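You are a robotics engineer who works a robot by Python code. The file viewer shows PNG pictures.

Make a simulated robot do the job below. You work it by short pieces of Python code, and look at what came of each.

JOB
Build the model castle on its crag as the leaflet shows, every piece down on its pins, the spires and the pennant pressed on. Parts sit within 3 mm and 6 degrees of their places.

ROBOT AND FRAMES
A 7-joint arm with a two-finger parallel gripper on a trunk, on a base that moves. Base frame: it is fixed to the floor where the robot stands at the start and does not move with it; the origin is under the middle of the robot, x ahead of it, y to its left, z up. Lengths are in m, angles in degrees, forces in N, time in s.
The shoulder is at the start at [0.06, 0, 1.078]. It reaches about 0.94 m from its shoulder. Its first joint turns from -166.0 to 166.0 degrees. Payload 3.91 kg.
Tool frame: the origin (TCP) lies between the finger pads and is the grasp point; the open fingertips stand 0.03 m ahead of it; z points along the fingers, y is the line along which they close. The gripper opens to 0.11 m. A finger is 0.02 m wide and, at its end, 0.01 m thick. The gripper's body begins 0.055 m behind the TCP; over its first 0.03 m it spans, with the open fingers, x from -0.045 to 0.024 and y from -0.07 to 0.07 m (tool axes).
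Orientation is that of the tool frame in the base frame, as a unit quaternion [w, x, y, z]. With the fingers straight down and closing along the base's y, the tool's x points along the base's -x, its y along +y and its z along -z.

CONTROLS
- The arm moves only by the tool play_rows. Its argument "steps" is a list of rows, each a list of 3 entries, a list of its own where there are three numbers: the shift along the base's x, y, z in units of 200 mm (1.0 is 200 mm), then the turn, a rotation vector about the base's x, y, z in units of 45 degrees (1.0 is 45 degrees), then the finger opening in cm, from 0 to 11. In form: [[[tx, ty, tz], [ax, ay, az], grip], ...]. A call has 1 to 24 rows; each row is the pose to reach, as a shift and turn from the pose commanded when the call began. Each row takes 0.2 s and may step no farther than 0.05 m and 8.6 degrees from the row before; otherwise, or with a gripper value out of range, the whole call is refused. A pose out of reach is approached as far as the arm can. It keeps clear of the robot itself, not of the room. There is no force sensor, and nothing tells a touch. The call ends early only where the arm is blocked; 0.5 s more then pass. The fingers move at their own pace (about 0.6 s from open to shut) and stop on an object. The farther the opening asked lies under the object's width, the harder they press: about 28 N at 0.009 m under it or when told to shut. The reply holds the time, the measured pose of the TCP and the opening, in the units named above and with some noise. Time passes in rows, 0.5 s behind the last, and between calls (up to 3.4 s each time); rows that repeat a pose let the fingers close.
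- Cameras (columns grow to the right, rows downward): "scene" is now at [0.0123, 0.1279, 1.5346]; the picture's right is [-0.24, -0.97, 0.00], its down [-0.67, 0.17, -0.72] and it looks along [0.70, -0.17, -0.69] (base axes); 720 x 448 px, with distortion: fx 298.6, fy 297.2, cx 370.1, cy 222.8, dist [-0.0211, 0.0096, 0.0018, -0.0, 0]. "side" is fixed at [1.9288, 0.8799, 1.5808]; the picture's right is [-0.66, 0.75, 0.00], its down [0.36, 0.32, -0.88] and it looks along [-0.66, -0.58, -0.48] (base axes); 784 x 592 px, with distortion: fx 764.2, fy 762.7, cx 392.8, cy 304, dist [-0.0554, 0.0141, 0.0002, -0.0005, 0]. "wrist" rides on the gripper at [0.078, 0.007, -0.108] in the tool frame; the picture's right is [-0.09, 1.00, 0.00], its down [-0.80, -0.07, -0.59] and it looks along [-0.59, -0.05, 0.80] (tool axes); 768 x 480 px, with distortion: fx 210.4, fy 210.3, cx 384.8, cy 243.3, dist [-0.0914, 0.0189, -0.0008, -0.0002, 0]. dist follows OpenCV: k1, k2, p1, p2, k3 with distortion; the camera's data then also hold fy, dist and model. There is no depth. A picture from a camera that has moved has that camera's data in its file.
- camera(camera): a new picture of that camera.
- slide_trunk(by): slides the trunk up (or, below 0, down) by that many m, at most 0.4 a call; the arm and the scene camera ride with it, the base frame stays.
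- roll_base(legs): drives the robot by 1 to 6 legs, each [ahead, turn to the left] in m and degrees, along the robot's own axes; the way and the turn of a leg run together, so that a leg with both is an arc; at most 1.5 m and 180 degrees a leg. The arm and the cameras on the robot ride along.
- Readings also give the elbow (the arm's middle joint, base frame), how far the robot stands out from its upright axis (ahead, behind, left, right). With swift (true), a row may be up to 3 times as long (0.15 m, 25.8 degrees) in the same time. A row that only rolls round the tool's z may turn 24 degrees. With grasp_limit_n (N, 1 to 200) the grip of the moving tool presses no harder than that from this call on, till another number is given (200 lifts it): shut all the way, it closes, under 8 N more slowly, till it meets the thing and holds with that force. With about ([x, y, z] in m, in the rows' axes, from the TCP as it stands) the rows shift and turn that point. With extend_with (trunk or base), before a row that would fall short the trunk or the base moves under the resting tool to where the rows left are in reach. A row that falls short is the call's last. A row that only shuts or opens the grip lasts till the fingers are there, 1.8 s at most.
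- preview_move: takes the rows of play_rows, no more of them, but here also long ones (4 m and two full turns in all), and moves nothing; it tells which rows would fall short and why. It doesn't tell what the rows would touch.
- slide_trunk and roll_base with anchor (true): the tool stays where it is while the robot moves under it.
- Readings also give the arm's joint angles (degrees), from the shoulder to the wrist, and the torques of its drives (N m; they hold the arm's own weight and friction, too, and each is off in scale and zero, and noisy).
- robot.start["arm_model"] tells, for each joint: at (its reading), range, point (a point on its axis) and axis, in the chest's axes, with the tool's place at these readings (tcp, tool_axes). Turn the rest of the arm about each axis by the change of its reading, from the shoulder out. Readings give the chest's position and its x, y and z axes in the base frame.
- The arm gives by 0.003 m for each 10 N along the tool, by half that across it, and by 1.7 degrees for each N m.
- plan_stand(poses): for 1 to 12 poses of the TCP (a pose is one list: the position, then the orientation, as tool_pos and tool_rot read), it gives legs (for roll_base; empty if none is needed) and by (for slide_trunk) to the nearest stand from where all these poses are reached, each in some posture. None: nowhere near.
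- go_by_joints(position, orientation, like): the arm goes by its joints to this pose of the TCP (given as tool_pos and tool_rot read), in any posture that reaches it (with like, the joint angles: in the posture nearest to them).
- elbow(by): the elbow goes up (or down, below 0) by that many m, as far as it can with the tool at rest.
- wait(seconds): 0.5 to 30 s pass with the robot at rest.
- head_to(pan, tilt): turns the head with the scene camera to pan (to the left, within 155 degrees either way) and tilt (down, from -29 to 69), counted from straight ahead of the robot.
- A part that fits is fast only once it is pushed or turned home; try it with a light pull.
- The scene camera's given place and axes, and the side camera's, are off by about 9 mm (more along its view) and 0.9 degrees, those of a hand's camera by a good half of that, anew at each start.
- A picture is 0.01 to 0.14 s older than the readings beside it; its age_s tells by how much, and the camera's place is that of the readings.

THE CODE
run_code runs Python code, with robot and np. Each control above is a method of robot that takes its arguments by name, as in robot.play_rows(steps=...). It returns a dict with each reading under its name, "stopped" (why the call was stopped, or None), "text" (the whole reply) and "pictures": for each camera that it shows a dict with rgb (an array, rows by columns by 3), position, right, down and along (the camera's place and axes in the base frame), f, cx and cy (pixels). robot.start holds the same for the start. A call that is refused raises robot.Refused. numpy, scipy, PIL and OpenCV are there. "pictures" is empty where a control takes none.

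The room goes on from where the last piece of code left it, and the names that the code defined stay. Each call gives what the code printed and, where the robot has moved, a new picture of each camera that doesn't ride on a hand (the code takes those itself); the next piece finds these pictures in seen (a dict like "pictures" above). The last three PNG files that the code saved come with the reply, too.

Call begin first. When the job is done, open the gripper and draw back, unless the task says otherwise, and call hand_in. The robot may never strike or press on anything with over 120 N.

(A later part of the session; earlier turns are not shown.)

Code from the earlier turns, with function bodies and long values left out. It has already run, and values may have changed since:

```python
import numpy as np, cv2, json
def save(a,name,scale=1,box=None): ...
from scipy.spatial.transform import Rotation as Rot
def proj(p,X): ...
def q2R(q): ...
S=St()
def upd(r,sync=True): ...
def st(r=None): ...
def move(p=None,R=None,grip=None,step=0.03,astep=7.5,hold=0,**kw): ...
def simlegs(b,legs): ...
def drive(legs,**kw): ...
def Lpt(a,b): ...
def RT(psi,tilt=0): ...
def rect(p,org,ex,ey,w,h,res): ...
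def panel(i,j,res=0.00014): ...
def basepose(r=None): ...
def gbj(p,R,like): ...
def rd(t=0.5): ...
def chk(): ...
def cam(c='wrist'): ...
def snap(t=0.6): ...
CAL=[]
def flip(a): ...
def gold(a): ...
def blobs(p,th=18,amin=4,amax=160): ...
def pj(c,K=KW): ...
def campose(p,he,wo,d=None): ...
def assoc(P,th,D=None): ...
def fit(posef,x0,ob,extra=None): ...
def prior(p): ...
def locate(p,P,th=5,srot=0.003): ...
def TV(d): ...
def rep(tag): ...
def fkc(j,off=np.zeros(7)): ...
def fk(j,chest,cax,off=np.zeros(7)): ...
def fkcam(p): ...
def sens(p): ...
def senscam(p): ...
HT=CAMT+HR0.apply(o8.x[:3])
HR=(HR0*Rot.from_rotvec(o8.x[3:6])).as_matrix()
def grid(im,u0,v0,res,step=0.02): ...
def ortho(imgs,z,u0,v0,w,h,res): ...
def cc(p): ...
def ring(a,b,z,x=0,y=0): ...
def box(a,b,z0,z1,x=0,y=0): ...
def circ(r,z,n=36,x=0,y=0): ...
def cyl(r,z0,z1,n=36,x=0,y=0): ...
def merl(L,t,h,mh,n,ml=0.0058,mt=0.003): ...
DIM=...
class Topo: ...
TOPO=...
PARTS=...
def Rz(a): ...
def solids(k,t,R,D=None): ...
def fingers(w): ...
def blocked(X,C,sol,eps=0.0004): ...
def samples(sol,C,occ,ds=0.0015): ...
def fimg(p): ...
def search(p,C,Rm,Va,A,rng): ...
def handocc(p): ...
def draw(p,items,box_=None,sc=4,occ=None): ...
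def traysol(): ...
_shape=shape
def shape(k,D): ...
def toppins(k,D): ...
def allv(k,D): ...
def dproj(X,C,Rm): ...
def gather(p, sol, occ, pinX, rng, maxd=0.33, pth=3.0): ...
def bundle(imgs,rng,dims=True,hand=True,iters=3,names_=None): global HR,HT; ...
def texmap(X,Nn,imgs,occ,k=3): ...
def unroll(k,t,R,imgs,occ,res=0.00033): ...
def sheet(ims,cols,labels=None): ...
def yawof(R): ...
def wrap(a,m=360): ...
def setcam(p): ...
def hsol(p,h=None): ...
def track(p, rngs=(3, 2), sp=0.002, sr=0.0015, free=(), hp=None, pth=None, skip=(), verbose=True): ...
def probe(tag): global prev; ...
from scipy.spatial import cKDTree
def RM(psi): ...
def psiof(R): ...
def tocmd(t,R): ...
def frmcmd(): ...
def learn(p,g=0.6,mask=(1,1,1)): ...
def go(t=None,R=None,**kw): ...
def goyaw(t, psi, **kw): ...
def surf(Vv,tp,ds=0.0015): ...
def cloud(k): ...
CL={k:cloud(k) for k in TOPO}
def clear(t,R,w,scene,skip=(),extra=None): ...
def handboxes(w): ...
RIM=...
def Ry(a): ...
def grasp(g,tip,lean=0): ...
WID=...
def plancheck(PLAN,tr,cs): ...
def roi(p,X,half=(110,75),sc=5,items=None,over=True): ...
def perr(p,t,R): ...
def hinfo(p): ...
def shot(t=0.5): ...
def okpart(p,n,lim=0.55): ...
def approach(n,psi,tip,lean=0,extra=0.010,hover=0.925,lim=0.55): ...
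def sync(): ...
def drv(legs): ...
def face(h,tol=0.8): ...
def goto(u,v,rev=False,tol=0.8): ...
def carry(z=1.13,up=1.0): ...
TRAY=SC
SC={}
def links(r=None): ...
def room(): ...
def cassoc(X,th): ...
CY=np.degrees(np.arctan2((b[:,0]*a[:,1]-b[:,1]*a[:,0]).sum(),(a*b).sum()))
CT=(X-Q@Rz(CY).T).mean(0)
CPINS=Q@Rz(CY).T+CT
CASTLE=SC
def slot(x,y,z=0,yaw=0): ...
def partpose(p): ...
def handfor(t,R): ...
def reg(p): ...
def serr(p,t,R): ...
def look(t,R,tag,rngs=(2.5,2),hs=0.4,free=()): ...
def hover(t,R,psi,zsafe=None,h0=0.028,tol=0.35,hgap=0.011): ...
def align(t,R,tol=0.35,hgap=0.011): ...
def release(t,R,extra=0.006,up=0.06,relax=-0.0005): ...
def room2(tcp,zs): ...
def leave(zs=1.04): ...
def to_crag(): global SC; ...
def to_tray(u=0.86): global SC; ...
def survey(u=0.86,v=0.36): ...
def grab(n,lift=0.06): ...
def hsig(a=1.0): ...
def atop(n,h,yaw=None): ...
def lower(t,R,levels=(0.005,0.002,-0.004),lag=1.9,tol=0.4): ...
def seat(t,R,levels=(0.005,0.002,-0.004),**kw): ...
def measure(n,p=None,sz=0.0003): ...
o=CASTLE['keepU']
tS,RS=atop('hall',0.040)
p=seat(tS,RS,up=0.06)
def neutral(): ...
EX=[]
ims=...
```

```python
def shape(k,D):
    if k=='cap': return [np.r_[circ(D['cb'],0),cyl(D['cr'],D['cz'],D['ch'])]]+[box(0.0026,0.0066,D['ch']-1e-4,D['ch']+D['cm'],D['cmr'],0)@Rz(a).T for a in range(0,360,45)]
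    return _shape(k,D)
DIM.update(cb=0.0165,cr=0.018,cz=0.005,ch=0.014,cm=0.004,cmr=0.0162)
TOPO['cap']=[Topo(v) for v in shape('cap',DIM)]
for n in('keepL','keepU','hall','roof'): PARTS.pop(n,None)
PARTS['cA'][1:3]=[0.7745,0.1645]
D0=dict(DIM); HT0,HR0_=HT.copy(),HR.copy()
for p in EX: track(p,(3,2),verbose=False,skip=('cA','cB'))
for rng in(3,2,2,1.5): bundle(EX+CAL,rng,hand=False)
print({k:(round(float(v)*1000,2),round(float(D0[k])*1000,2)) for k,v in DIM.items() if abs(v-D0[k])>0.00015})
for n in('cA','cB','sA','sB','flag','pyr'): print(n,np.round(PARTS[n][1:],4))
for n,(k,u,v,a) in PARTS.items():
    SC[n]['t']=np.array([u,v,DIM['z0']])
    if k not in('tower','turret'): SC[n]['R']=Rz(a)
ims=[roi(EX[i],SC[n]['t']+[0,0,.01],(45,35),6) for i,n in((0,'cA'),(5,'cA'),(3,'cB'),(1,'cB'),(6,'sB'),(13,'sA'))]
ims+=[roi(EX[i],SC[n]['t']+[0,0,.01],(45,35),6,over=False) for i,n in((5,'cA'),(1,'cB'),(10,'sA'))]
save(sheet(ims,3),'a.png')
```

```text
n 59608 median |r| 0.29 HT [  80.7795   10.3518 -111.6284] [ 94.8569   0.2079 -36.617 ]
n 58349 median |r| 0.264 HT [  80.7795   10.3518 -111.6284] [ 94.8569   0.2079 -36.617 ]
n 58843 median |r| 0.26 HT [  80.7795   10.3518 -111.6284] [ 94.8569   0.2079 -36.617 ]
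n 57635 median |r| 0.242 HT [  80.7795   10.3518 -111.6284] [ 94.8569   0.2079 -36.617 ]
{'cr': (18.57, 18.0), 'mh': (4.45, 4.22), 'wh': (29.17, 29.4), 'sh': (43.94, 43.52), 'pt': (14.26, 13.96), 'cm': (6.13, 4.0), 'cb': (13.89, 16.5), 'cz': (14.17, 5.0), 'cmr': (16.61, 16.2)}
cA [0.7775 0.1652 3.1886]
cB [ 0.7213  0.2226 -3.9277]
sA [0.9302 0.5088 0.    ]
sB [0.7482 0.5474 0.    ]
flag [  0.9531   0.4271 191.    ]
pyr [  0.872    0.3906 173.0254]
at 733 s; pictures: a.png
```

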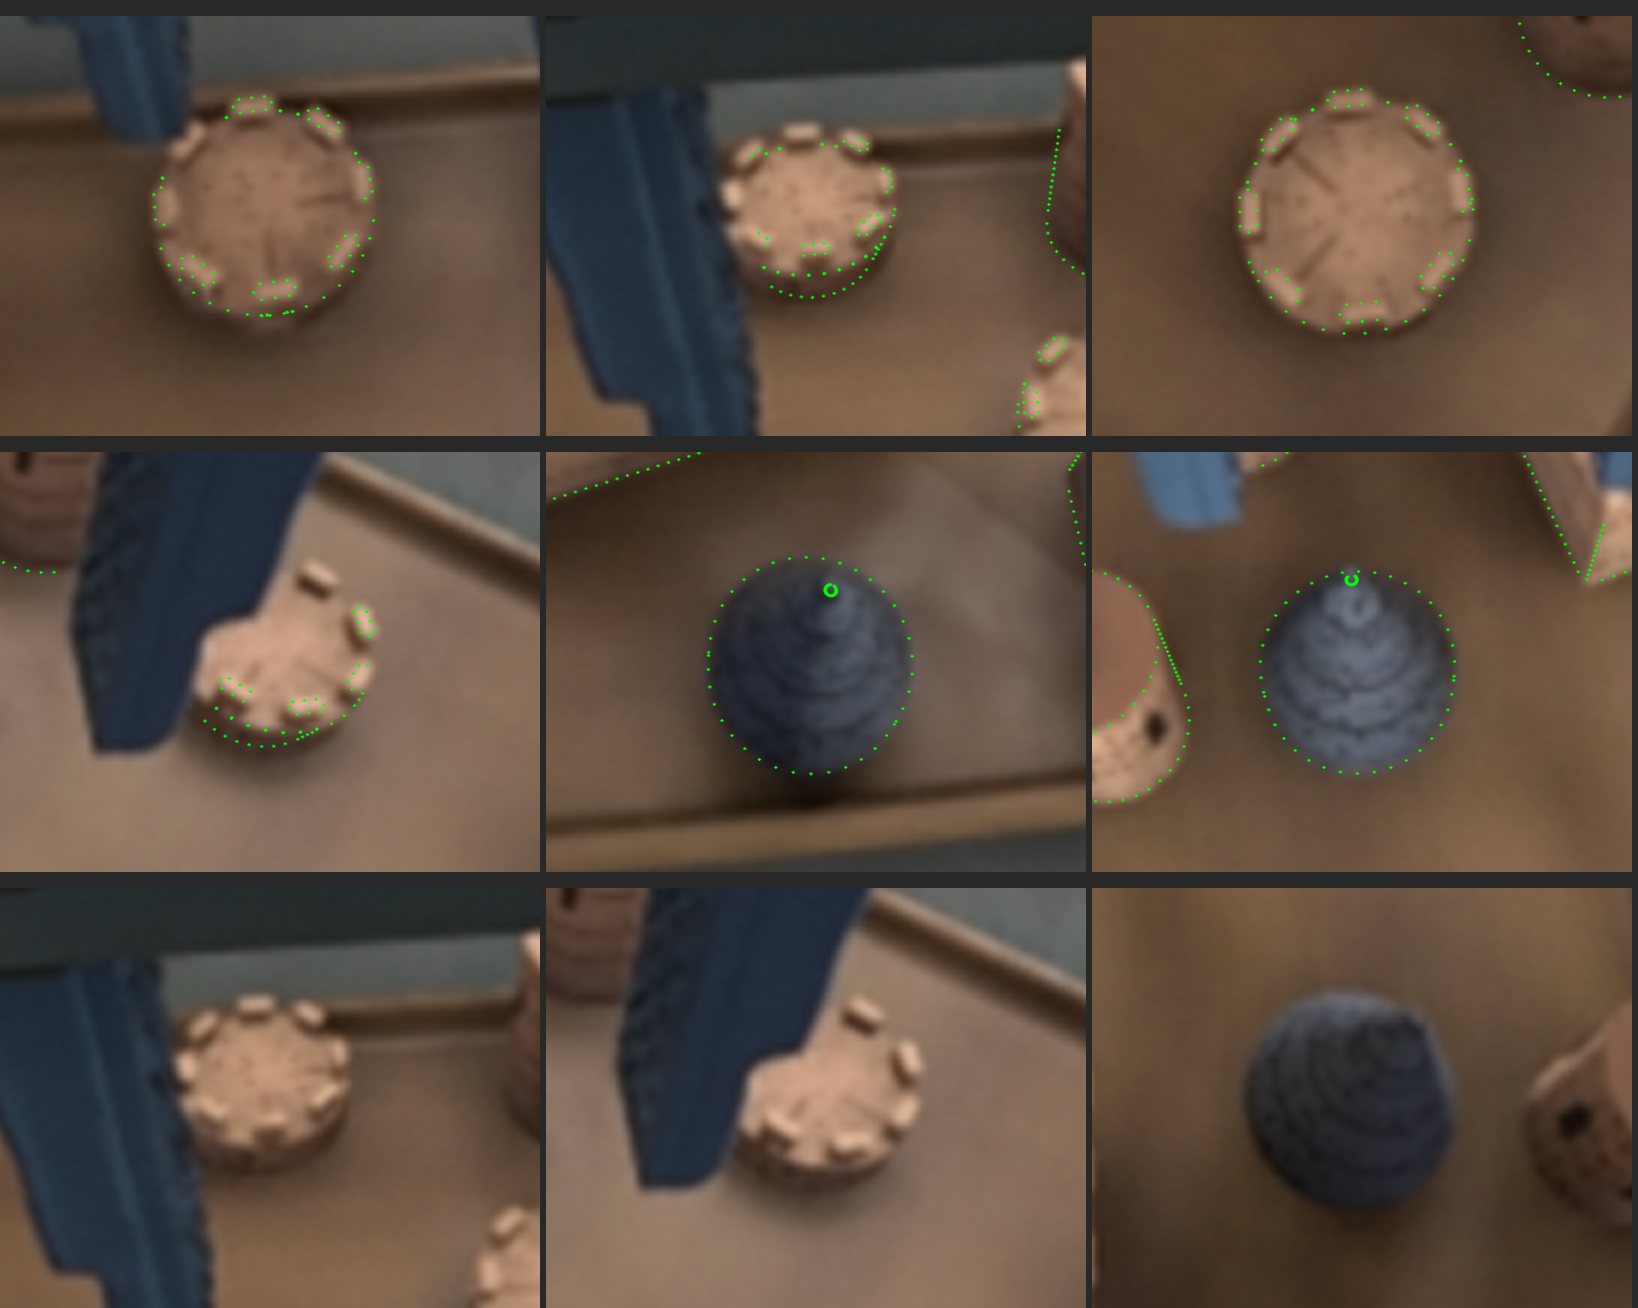

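```python
def shape(k,D):
    if k=='cap': return [cyl(D['cr'],0,D['ch'])]+[box(0.0026,0.0066,D['ch']-1e-4,D['ch']+D['cm'],D['cmr'],0)@Rz(a).T for a in range(0,360,45)]
    return _shape(k,D)
DIM.update(cr=0.0185,ch=0.015,cm=0.005); TOPO['cap']=[Topo(v) for v in shape('cap',DIM)]
for rng in(2,1.5): bundle(EX+CAL,rng,hand=False)
print({k:round(DIM[k]*1000,2) for k in('cr','ch','cm','cmr','sr','sb','sh','fr','fh','pa','pb','ph','pt','z0')})
for n,(k,u,v,a) in PARTS.items():
    SC[n]['t']=np.array([u,v,DIM['z0']])
    if k not in('tower','turret'): SC[n]['R']=Rz(a)
for q in EX+CAL: q.pop('F',None)
CL['cap']=cloud('cap'); WID['cap']=0.037
ims=[roi(EX[i],SC[n]['t']+[0,0,.01],(45,35),5) for i,n in((0,'cA'),(5,'cA'),(1,'cB'))]
save(sheet(ims,3),'a.png')
p=approach('pyr',-97,(0,0,.0022),extra=0.009)
save(roi(p,SC['pyr']['t']+[0,0,.02],sc=4),'b.png')
```

```text
n 59127 median |r| 0.261 HT [  80.7795   10.3518 -111.6284] [ 94.8569   0.2079 -36.617 ]
n 57954 median |r| 0.249 HT [  80.7795   10.3518 -111.6284] [ 94.8569   0.2079 -36.617 ]
{'cr': np.float64(18.24), 'ch': np.float64(14.02), 'cm': np.float64(5.68), 'cmr': np.float64(16.62), 'sr': np.float64(16.97), 'sb': np.float64(8.56), 'sh': np.float64(43.92), 'fr': np.float64(6.51), 'fh': np.float64(11.86), 'pa': np.float64(46.86), 'pb': np.float64(7.59), 'ph': np.float64(41.61), 'pt': np.float64(14.25), 'z0': np.float64(825.56)}
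clear [('tB', 'fing', np.float64(2.7)), ('tC', 'body', np.float64(27.1))] part [0.8721 0.3906 0.8255] 173.12 (199, 0.35)
above [ 0.8667  1.1391 51.8324] [-0.0892  0.0651  0.1328] (227, 0.28)
at [-0.08  1.21 -0.61] [-0.05  0.16 -0.33] (220, 0.31)
at [-0.4  -0.06  0.35] [0.42 0.01 0.17] (219, 0.34)
at 743 s; pictures: scene, side, a.png, b.png
```

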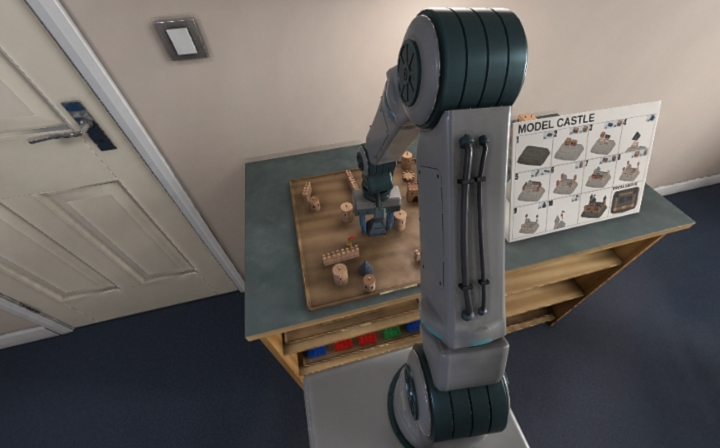

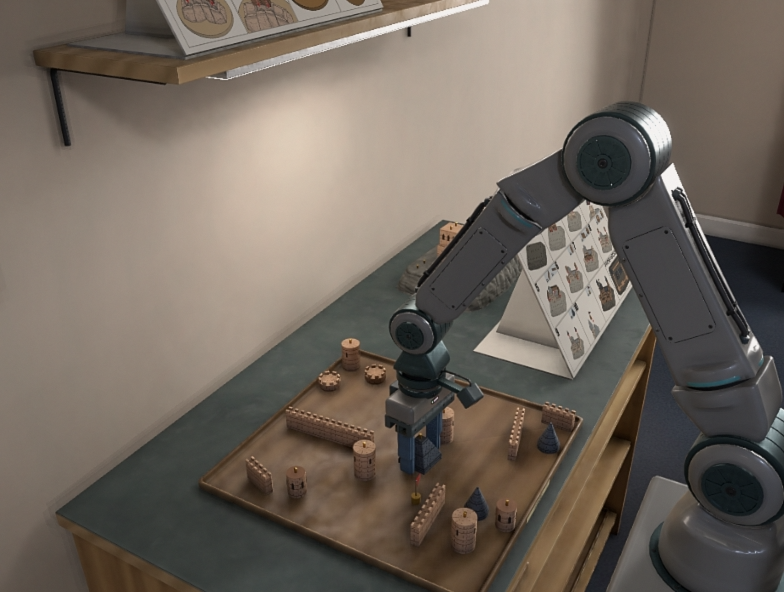

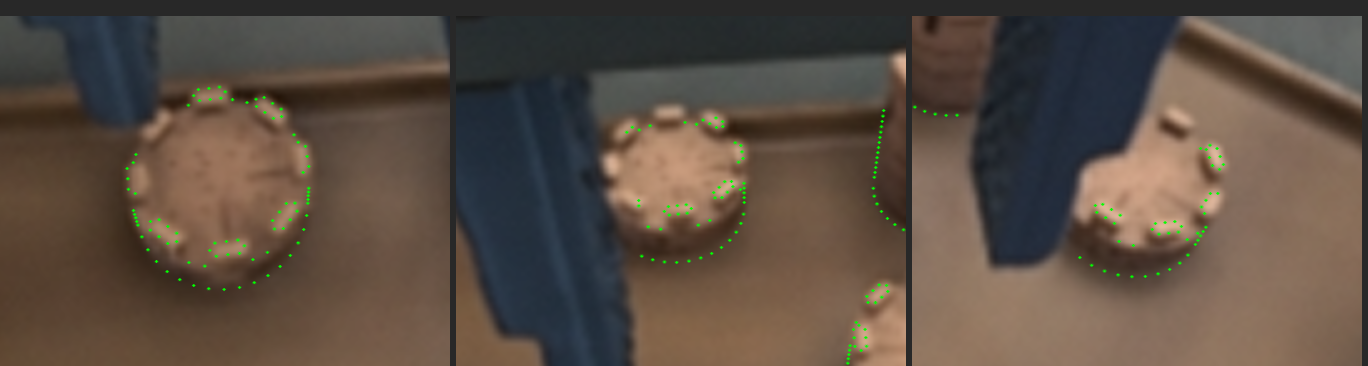

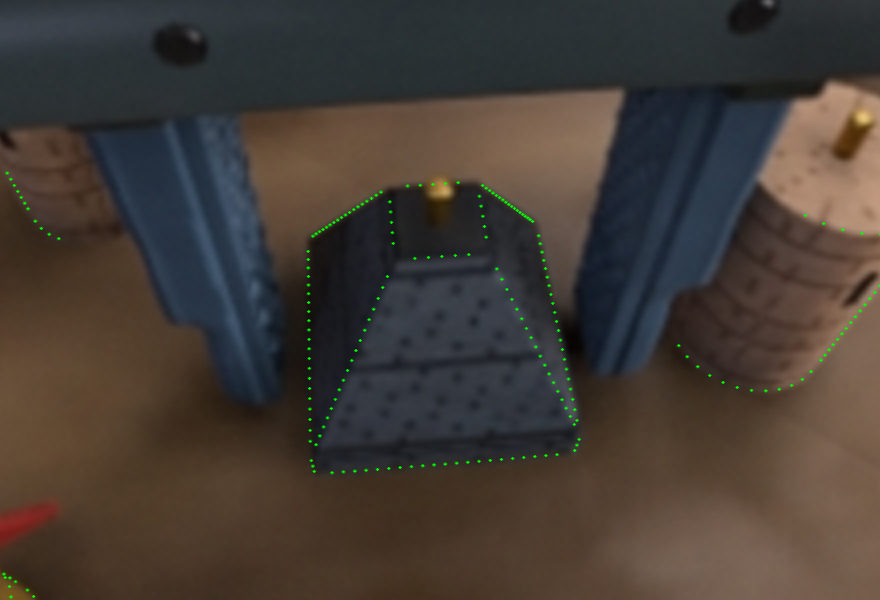

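```python
p=grab('pyr',0.07)
t,R=frmcmd(); go([t[0],t[1],1.02],step=0.015); goyaw([1.0,0.48,1.08],-90,step=0.02)
Rv=Rot.from_rotvec(np.array([0.35,-0.94,0])*72,degrees=True).as_matrix()@RM(-70); print(Rv[:,2])
go([1.02,0.48,1.08],RM(-70)); go([1.15,0.53,1.18],Rv,step=0.015,astep=4); rd(); st()
q=cam('side'); uv=proj(q,np.array(S.r['tool_pos'])+q2R(S.r['tool_rot']).apply([0,0,0.032])); print(uv)
x,y=uv.astype(int); a=q['rgb'][max(0,y-70):y+70,max(0,x-90):x+90]
save((255*(a/255.)**0.6).astype('u1'),'a.png',5)
```

```text
width 0.0459 held prior [-0.1309  0.4175 32.5487]
held pyr [-0.17  0.24 32.6 ] ypr [-89.95   0.07   0.55] (182, 0.19) w 0.0459
[ 0.8924  0.3323 -0.3054]
t 757.7 pos [1.4837, 0.5165, 1.1801] T [1.1509 0.5298 1.1801] ypr [-57.91   0.59  72.58] w 0.0459 j [-0.7, 1.1, 12.4, 119.7, 71.1, 87.2, -30.8] elb [0.893 0.773 1.389] stop None
[410.5633 415.2179]
at 758 s; pictures: scene, side, a.png
```

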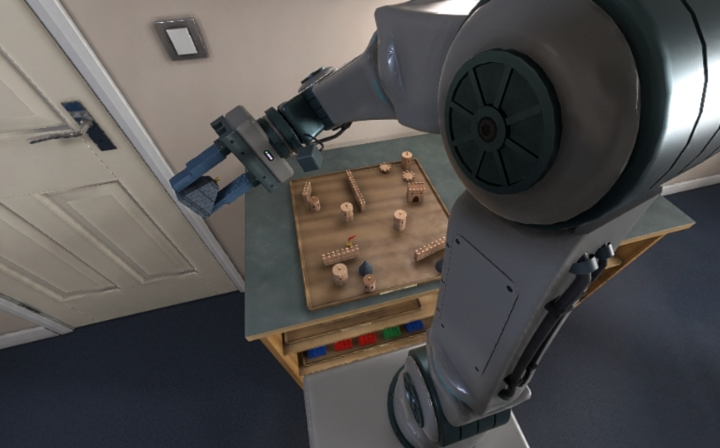

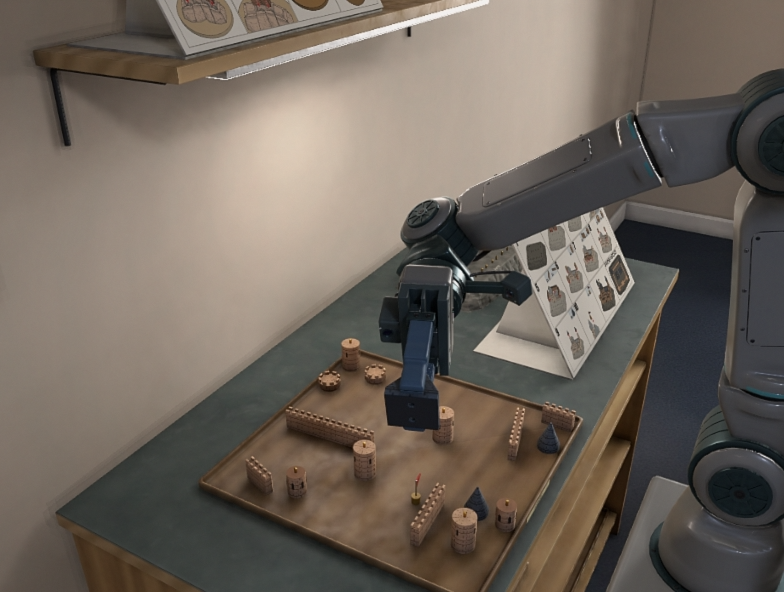

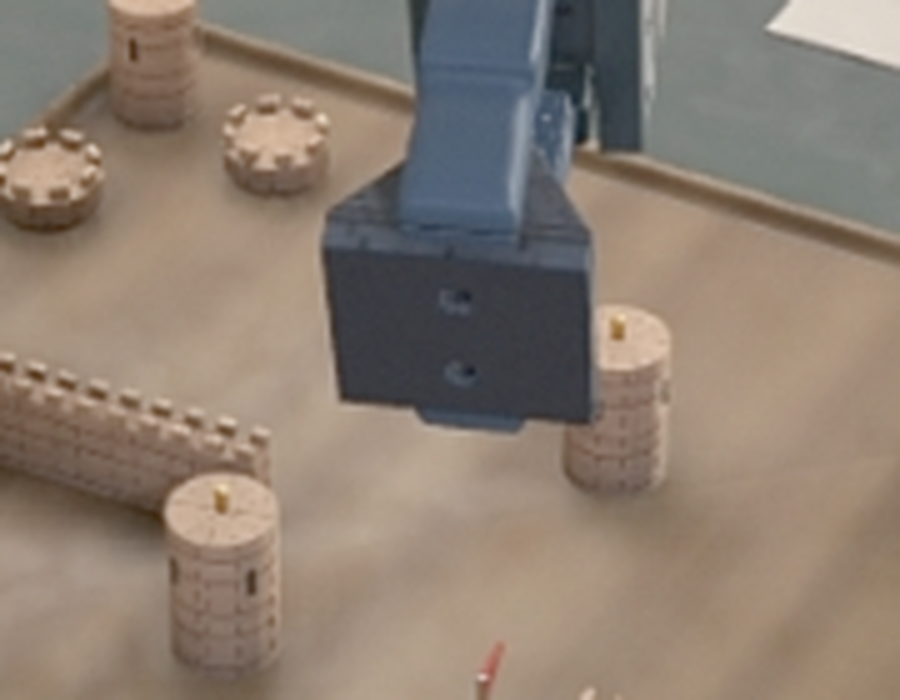

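```python
go([1.02,0.48,1.08],RM(-70),step=0.015,astep=4); S.psi=-70; st()
carry(); neutral(); to_crag()
tS,RS=atop('keepU',0.038); tS[:2]=tS[:2]*0.6+0.4*slot(-.034,.010)[0][:2]
print(psiof(handfor(tS,RS)[1]))
p=hover(tS,RS,-92,zsafe=handfor(tS,RS)[0][2]+0.05)
save(roi(p,tS+[0,0,0.0],(130,90),3),'a.png')
```

```text
t 761.9 pos [1.3664, 0.4434, 1.0784] T [1.0212 0.4819 1.0784] ypr [-58.05  -0.09   0.31] w 0.0459 j [-3.9, -1.8, 17.6, 115.4, 0.9, 66.3, 1.0] elb [0.898 0.793 1.39 ] stop None
[[-0.464, 0.394, 63.617], [-0.285, 0.387, -2.532]]
-92.35157806698058
axis-dist shelf 0.107 leaflet 0.214 wall 0.179 [13.1, 32.1, -9.8, 76.7, 6.0, 72.0, 66.5]
high part-slot [ 1.77 -0.02 50.49] rot [ 0.08 -0.   -0.13] held [-0.1  0.3 32.6] (180, 0.2) n 564 sd [0.18 0.22 0.34] d [ 0.3  1.1 -0.7]
clear [('keepU', 'tip', np.float64(5.6)), ('roof', 'tip', np.float64(16.9))]
mid part-slot [-0.33 -1.03 43.52] rot [ 0.09  0.02 -0.15] held [-0.1  0.2 32.5] (181, 0.18) n 568 sd [0.18 0.22 0.31] d [ 0.1 -0.1 -0.3]
low part-slot [-1.27 -0.96 13.22] rot [ 0.   -0.1  -0.01] held [ 0.1  0.2 32.5] (181, 0.25) n 505 sd [0.15 0.18 0.26] d [-0.1 -0.3 -0.6]
align part-slot [-0.26 -0.02 10.36] rot [ 0.   -0.1   0.09] held [ 0.2  0.2 32.4] (182, 0.26) n 505 sd [0.15 0.18 0.29] d [ 0.  -0.3 -0.2]
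at 798 s; pictures: scene, side, a.png
```

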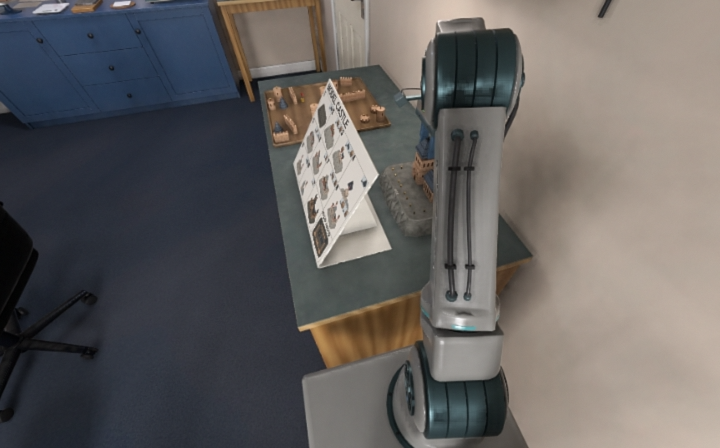

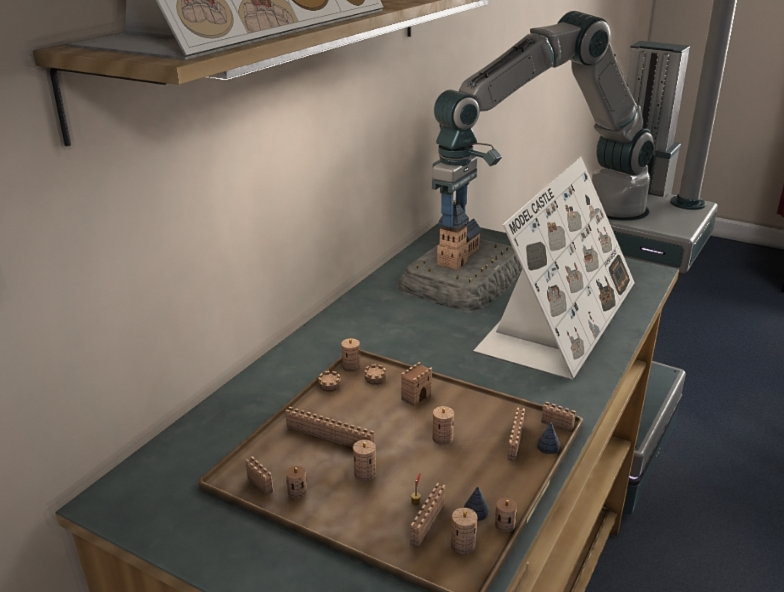

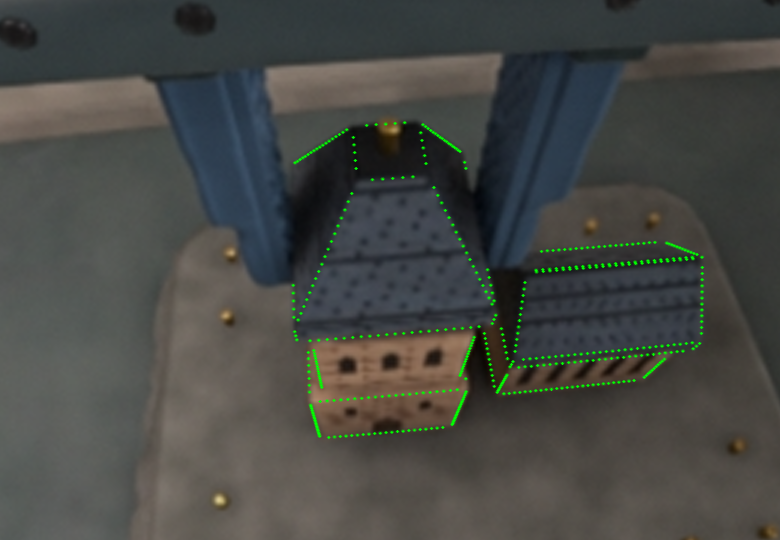

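```python
p=seat(tS,RS,up=0.06)
PLAN2=[('wl',(0,.062,0,0),0,(.033,0,.015),10,180),('wm1',(-.092,0,0,90),90,(0,-.028,.017),-10,180),('wm2',(.092,0,0,90),-90,(0,-.026,.015),0,180),
('tC',(-.092,.062,0,0),0,(0,0,.0375),0,90),('tB',(-.092,-.062,0,0),0,(0,0,.0375),0,90),('tA',(.092,.062,0,0),0,(0,0,.0375),0,90),('tD',(.092,-.062,0,0),0,(0,0,.0375),0,90),
('ws1',(-.0495,-.062,0,0),0,(.005,0,.018),-25,180),('gate',(0,-.062,0,0),0,(.008,0,.030),15,180),('ws2',(.0495,-.062,0,0),0,(0,0,.017),0,180)]
cs={n:dict(k=o['k'],t=Rz(CY).T@(o['t']-CT),R=Rz(CY).T@o['R']) for n,o in CASTLE.items()}
for n,o in cs.items(): print(n,(o['t']*1000).round(1),round(yawof(o['R']),1))
plancheck(PLAN2,TRAY,cs)
```

```text
z5.0 part-slot [0.03 1.59 3.81] rot [-0.04 -0.03  0.13] held [ 0.1  0.3 32.3] (181, 0.15) n 516 sd [0.15 0.17 0.26] d [-0.7 -0.3 -0.9]
z2.0 part-slot [0.6  0.76 0.6 ] rot [0.06 0.02 0.07] held [-0.   0.3 32.3] (180, 0.17) n 505 sd [0.15 0.16 0.26] d [-0.3 -0.1 -0.9]
z1.4 part-slot [ 0.13 -0.15  0.6 ] rot [ 0.26 -0.03  0.03] held [-0.1  0.3 32.4] (181, 0.2) n 501 sd [0.14 0.16 0.25] d [ 0.2 -0.1 -0.8]
z-4.0 part-slot [-0.01 -0.36 -0.26] rot [0.03 0.11 0.07] held [-0.1  0.3 32.4] (182, 0.22) n 500 sd [0.14 0.16 0.23] d [-0.1 -0.  -0.1]
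    tq [-0.12, -16.53, -0.47, -6.14, 0.15, -0.05, 0.02]
placed pyr [-0.1   0.04  0.06] [0.02 0.   0.09] (224, 0.24) sd [0.2  0.21 0.28]
keepL [-34.1   9.8   0. ] 0.1
hall [37.1 11.9  0. ] -0.0
keepU [-33.2  10.2  46. ] 0.1
roof [36.5 11.5 40. ] -0.2
pyr [-33.6  10.2  84. ] 0.2
wl castle [('roof', 'fing', np.float64(6.4))] tray [(-85, ('tC', 'fing', np.float64(27.2))), (-265, ('rim', 'tip', np.float64(55.0)))]
wm1 castle [('pyr', 'body', np.float64(11.0))] tray [(4, ('tD', 'fing', np.float64(13.9))), (-176, ('flag', 'fing', np.float64(4.9)))]
wm2 castle [('roof', 'fing', np.float64(8.8))] tray [(-166, ('sB', 'tip', np.float64(17.9))), (14, ('sB', 'tip', np.float64(16.6)))]
tC castle [('wm1', 'tip', np.float64(3.9))] tray [(-118, ('uA', 'tip', np.float64(56.8))), (-28, ('flag', 'tip', np.float64(56.8)))]
tB castle [('wm1', 'tip', np.float64(3.9))] tray [(-175, ('gate', 'fing', np.float64(62.4))), (-85, ('gate', 'fing', np.float64(68.9))), (5, ('gate', 'fing', np.float64(62.4)))]
tA castle [('wm2', 'tip', np.float64(3.9))] tray [(-174, ('cB', 'tip', np.float64(19.6))), (-84, ('rim', 'tip', np.float64(26.2))), (6, ('cB', 'tip', np.float64(19.6)))]
tD castle [('wm2', 'tip', np.float64(3.9))] tray [(-98, ('uB', 'tip', np.float64(23.1))), (-8, ('rim', 'tip', np.float64(32.5))), (-188, ('rim', 'tip', np.float64(32.5)))]
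ws1 castle [('tB', 'fing', np.float64(6.6))] tray [(-109, ('rim', 'tip', np.float64(18.7))), (71, ('uA', 'fing', np.float64(18.0)))]
gate castle [('pyr', 'body', np.float64(11.0))] tray [(-11, ('cB', 'tip', np.float64(42.2))), (-191, ('cB', 'tip', np.float64(40.9)))]
ws2 castle [('gate', 'fing', np.float64(16.6))] tray [(-92, ('rim', 'tip', np.float64(5.2))), (88, ('rim', 'tip', np.float64(5.2)))]
at 809 s; pictures: scene, side, a.png
```

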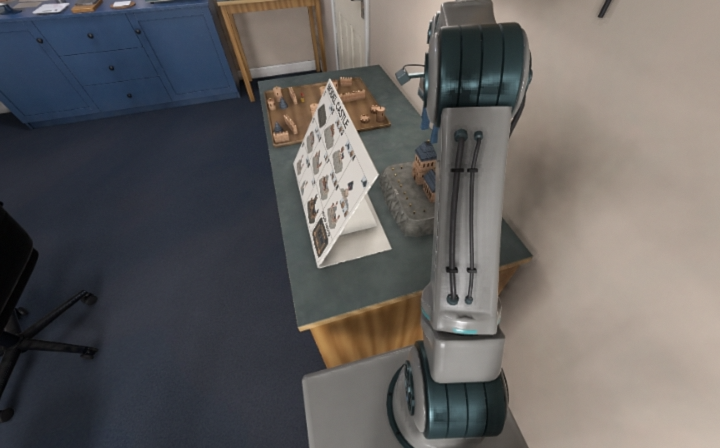

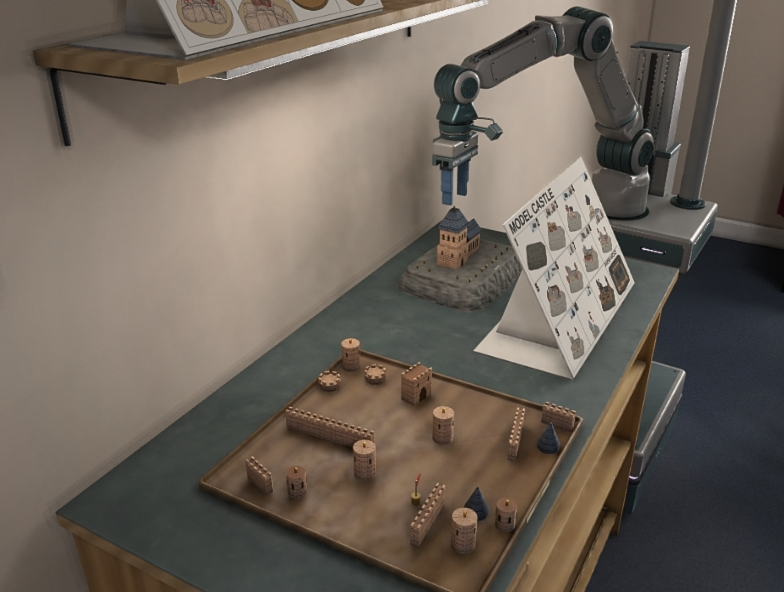

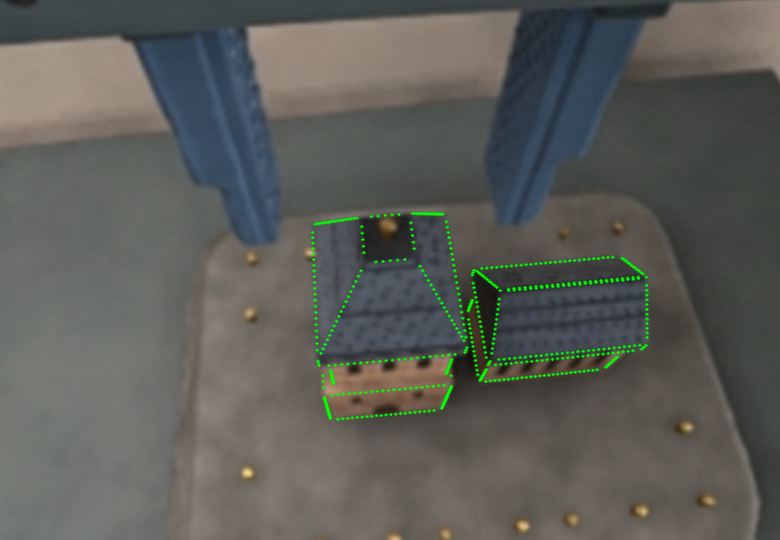

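```python
def partclear(t,R):
    X=CL[S.held['k']][::3]@R.T+t; out=[]
    for n,o in SC.items():
        d=cKDTree(CL[o['k']]@o['R'].T+o['t']).query(X)[0].min(); out.append((round(float(d)*1000,1),n))
    return sorted(out)[:2]
def hover(t,R,psi,tol=0.45,hgap=0.011,zb=1.014,mincl=2.5):
    th,Rh=handfor(t,R); assert abs(wrap(psiof(Rh)-psi))<20,(psiof(Rh),psi); zs=th[2]+max(zb-t[2],0.03); w=WID[S.held['k']]
    cl=min((clear(th+[0,0,dz],Rh,w+0.005,SC)[0] for dz in np.arange(0,zs-th[2],0.008)),key=lambda c:c[2]); print('hand clear',cl,'part clear',partclear(t+[0,0,0.012],R)); assert cl[2]>mincl
    goyaw([0.07,0.23,max(zs,1.05)],psi); go([0.07,0.23,zs],Rh)
    go([th[0],th[1],zs],Rh,step=0.02); print(room(),S.r['joint angles'])
    p,e,er=look(t,R,'high',(5,3,2),0.6); reg(p); learn(p,0.8); bad={k:v for k,v in p['q'].items() if v[1]>0.6 and v[0]>25}
    if bad: print('misfit',bad)
    for dz,step in((0.075,0.012),(0.035,0.006),(hgap+0.004,0.004)):
        if th[2]+dz<zs-0.015:
            th,Rh=handfor(t,R); go(th+[0,0,dz],Rh,step=step); p,e,er=look(t,R,'+%d'%(dz*1000)); learn(p,0.7)
    return align(t,R,tol,hgap)
def leave(zs=1.046):
    t,R=frmcmd()
    if t[2]<zs: go([t[0],t[1],zs],step=0.01)
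    z=max(zs,t[2]); go([0.07,0.23,z],step=0.025); go([0.07,0.23,z],RM(S.psi)); goyaw([0.06,0.23,max(z,1.06)],np.clip(S.psi,-30,30),step=0.03); carry()
_approach=approach
def approach(n,psi,tip,lean=0,extra=0.010,mincl=3.5,**kw):
    o=SC[n]; g=psi+180-yawof(o['R'])
    if o['k'] not in('tower','turret','spire','cap'): g=round(g/90)*90
    t,R=grasp(g,tip,lean); cl=min((clear(o['R']@t+o['t']+[0,0,dz],o['R']@R,WID[o['k']]+extra,SC,[n],RIM)[0] for dz in(0,0.02,0.04)),key=lambda c:c[2]); assert cl[2]>mincl,cl
    return _approach(n,psi,tip,lean,extra,**kw)
def look(t,R,tag,rngs=(2.5,2),hs=0.4,free=()):
    p=track(shot(),rngs,hp=hsig(hs),verbose=False,free=free); e,er=serr(p,t,R); S.last=p
    print(tag,e.round(1),'rot',er.round(1),'held',(S.held['t']*1000).round(1),p['q'].get('held'),'d',(p['dx'][:3]*1000).round(1)); return p,e,er
to_tray(0.88); neutral(); survey(0.89,0.30); print(yawof(SC['wl']['R']))
p=approach('wl',-85,(.033,0,.015),lean=10)
save(roi(p,SC['wl']['t']+[0,0,.02],(130,110),3),'a.png')
```

```text
[[-0.185, 0.957, 63.701], [0.886, 0.984, 1.905]] [  0.8856   0.8762 -90.3428]
  trk d [ 1.02  0.34 -0.25] [ 0.08 -0.05 -0.  ] n 1093 med 0.39
misfit {'wl': (322, 0.51)}
94.69599875867009
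clear [('tC', 'fing', np.float64(27.2)), ('tB', 'cam', np.float64(74.3))] part [0.894  0.244  0.8256] 94.54 (201, 0.22)
above [-1.3045 -1.0905 20.8329] [-0.0161 -0.1199  0.1981] (246, 0.23)
at [ 0.24  0.5  -0.2 ] [-0.01 -0.07  0.18] (199, 0.51)
at 850 s; pictures: scene, side, a.png
```

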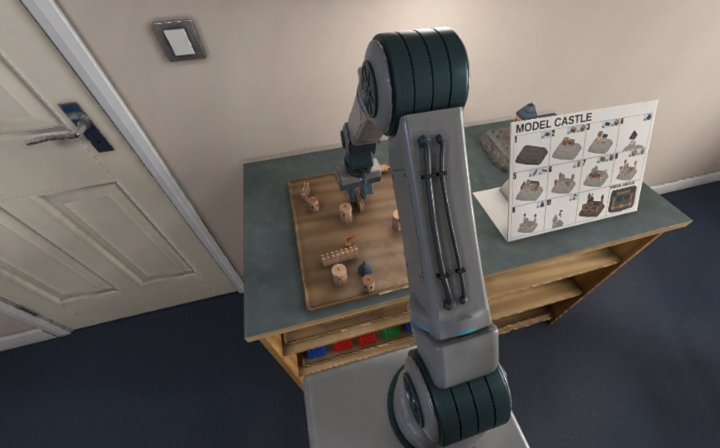

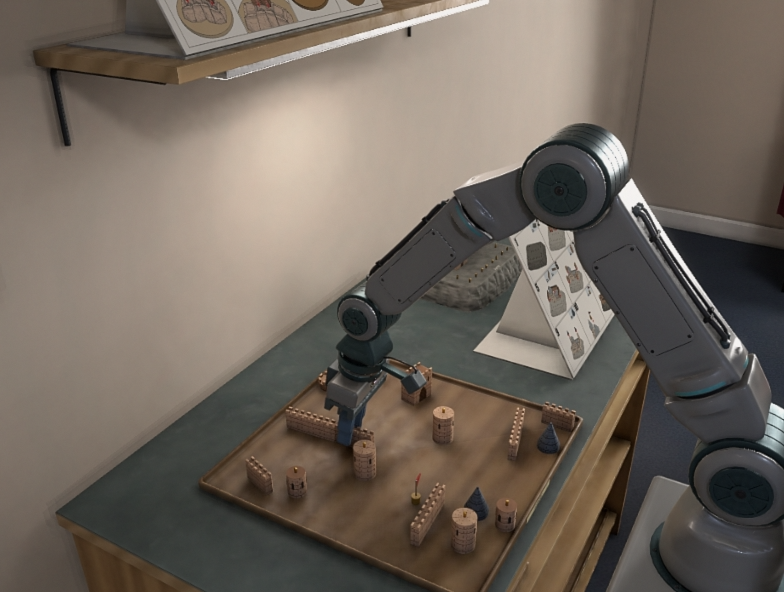

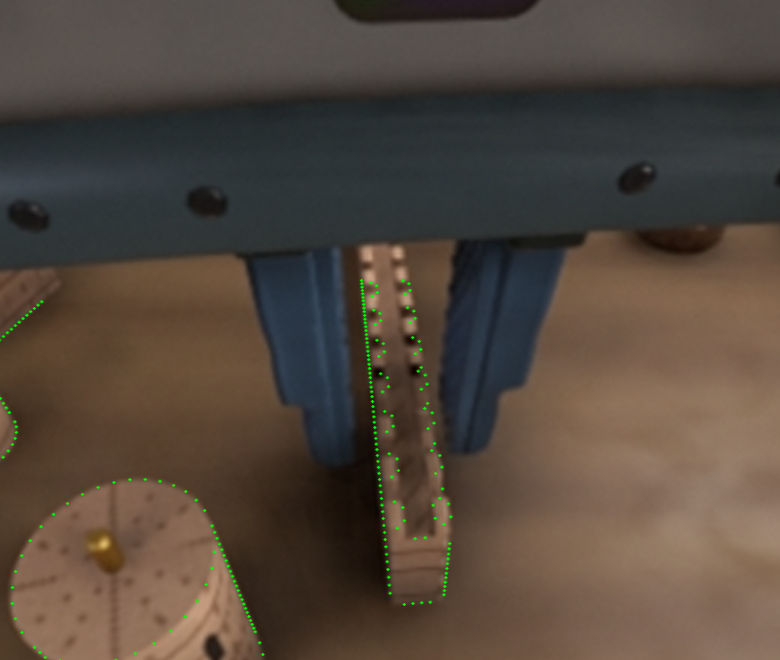

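```python
def grab(n,lift=0.06):
    o=SC[n]; p0=S.last; go(grip=0,hold=4); rd(0.5); w=S.r['width']
    if abs(w-WID[o['k']])>0.003: raise RuntimeError('width %s'%w)
    del SC[n]
    S.held=dict(n=n,k=o['k'],t=p0['Rt'].T@(o['t']-p0['tcp']),R=p0['Rt'].T@o['R']); h=S.held; t0_=h['t'].copy(); h['t'][1]=0.0004; h['t0']=t0_
    if o['k'] not in('tower','turret','spire','flag','cap'):
        i=np.abs(h['R'][1]).argmax(); a=h['R'][:,i]*np.sign(h['R'][1,i]); h['R']=Rot.from_rotvec(np.cross(a,[0,1,0])).as_matrix()@h['R']
    h['R0']=h['R'].copy(); print('width',w,'held prior',t0_*1000)
    t,R=frmcmd(); go(t+[0,0,0.012],step=0.003); go(t+[0,0,lift],step=0.012)
    p=track(shot(),(3,2,2),hp=hsig(),verbose=False); hinfo(p); S.last=p; return p
def hsig(a=1.0):
    k=S.held['k']
    if k in('wl','wm','ws','gate'): return np.array([0.0005,0.0005,0.0003,0.002,0.005,0.002])*a
    return np.array([0.001,0.0007,0.0003,0.004,0.01,1e-5 if k in('tower','turret','spire','flag') else 0.01])*a
p=grab('wl',0.07); q=cam('side'); save(q['rgb'][300:470,240:460],'b.png',3)
to_crag()
tS,RS=slot(0,.062); p=hover(tS,RS,-2)
save(roi(p,p['tcp']-[0,0,0.03],(130,100),3),'a.png')
```

```text
width 0.0113 held prior [-30.3876  -0.446   50.3906]
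held wl [-30.65  -0.04  50.36] ypr [-179.97  -10.1     0.01] (103, 0.34) w 0.0113
[[-0.464, 0.404, 62.548], [-0.286, 0.385, -6.08]]
hand clear ('roof', 'fing', np.float64(6.4)) part clear [(22.2, 'keepL'), (24.8, 'keepU')]
axis-dist shelf 0.080 leaflet 0.265 wall 0.135 [9.6, 19.7, -19.2, 93.5, 13.3, 59.5, -36.6]
high [ -0.5  -0.8 148. ] rot [ 0.2  0.2 -0.2] held [-30.7   0.4  50.4] (100, 0.5) d [ 0.5 -0.6  0. ]
misfit {'keepL': (104, 0.62)}
+75 [-0.5  1.5 76.1] rot [ 0.  -0.1  0.3] held [-30.7   0.5  50.4] (97, 0.47) d [-0.6 -1.   0.6]
+35 [ 0.7 -0.5 35.4] rot [-0.2 -0.  -0. ] held [-30.7   0.5  50.4] (106, 0.41) d [-0.6 -0.9  0.7]
+15 [-0.1  0.3 14.6] rot [-0.1 -0.  -0. ] held [-30.7   0.4  50.4] (98, 0.44) d [-0.2 -0.6 -0.2]
align [ 1.1  0.5 11.6] rot [-0.2 -0.  -0. ] held [-30.7   0.3  50.4] (100, 0.41) d [-0.7 -0.9  0.6]
align [ 0.2  0.5 11.6] rot [-0.1  0.   0. ] held [-30.7   0.3  50.4] (104, 0.4) d [-0.9 -0.7  0.2]
align [ 0.   0.5 11. ] rot [-0.1 -0.   0.1] held [-30.7   0.3  50.4] (96, 0.4) d [-0.6 -0.7  0.4]
at 898 s; pictures: scene, side, b.png, a.png
```

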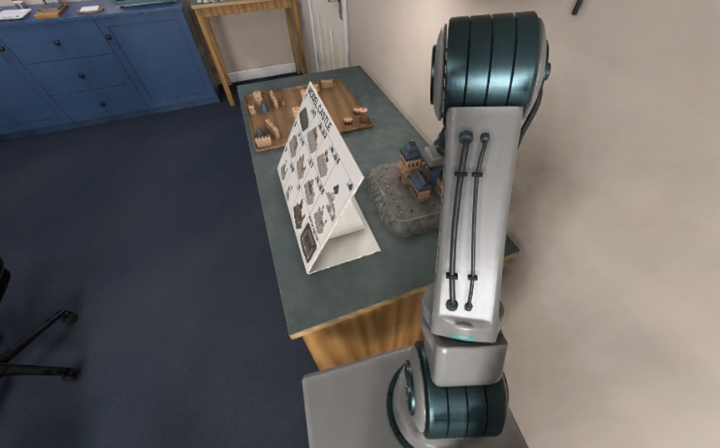

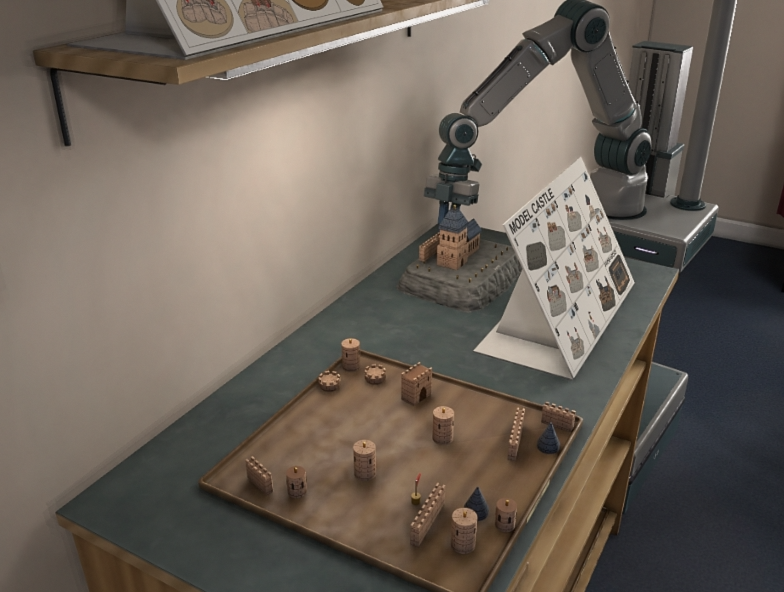

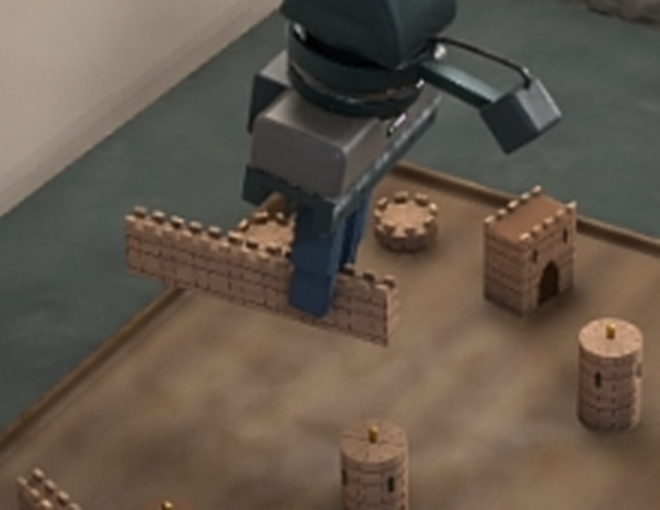

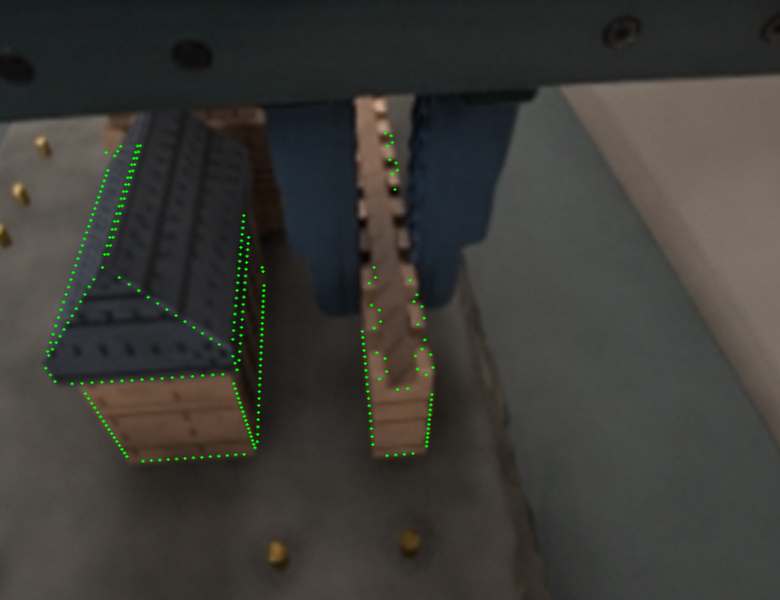

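```python
def to_crag():
    global SC
    S.path=[]; carry(); neutral(); b=basepose(); drv([((b[1]-0.975),0)])
    goto(-0.17,0.975,True); goto(-0.47,0.392,True); face(-2.5,1.0); drv([(-0.292-basepose()[0],0)]); S.psi=basepose()[2]; print(basepose()); SC=CASTLE; S.pins=CPINS; S.d=S.dc.copy()
p=seat(tS,RS,extra=0.005,up=0.07); q=cam('side'); save(q['rgb'][190:320,390:540],'b.png',5)
```

```text
z5.0 [-0.4  0.2  4.6] rot [ 0.5  0.  -0.1] held [-30.8   0.2  50.4] (98, 0.35) d [-0.4 -0.6  0.1]
z2.0 [-0.5  0.1  2.6] rot [-0.   0.1 -0.1] held [-30.8   0.2  50.4] (101, 0.37) d [0.  0.  0.4]
z1.4 [0.5 0.3 1.4] rot [-0.   0.1 -0.1] held [-30.8   0.2  50.5] (95, 0.4) d [-0.8 -1.   1. ]
z2.6 [0.5 0.4 2.2] rot [ 0.   0.1 -0.1] held [-30.8   0.2  50.5] (94, 0.39) d [-1.1 -0.8  0.8]
z1.4 [0.5 0.4 2.1] rot [ 0.   0.1 -0.1] held [-30.8   0.2  50.5] (96, 0.36) d [-1.2 -0.8  0.8]
z2.6 [ 0. -0.  2.] rot [ 0.2 -0.1  0. ] held [-30.8   0.1  50.5] (99, 0.39) d [-0.7 -0.6 -0.1]
z-4.0 [-0.7 -0.2  0.2] rot [0.1 0.4 0.1] held [-30.8   0.2  50.5] (99, 0.41) d [ 0.1 -0.5 -0.5]
    tq [-1.27, -13.22, -0.13, -5.03, 0.09, 0.02, 0.02]
placed wl [-0.11  0.73 -0.03] [ 0.32  0.07 -0.23] (268, 0.35) sd [0.32 0.17 0.29]
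at 913 s; pictures: scene, side, a.png, b.png
```

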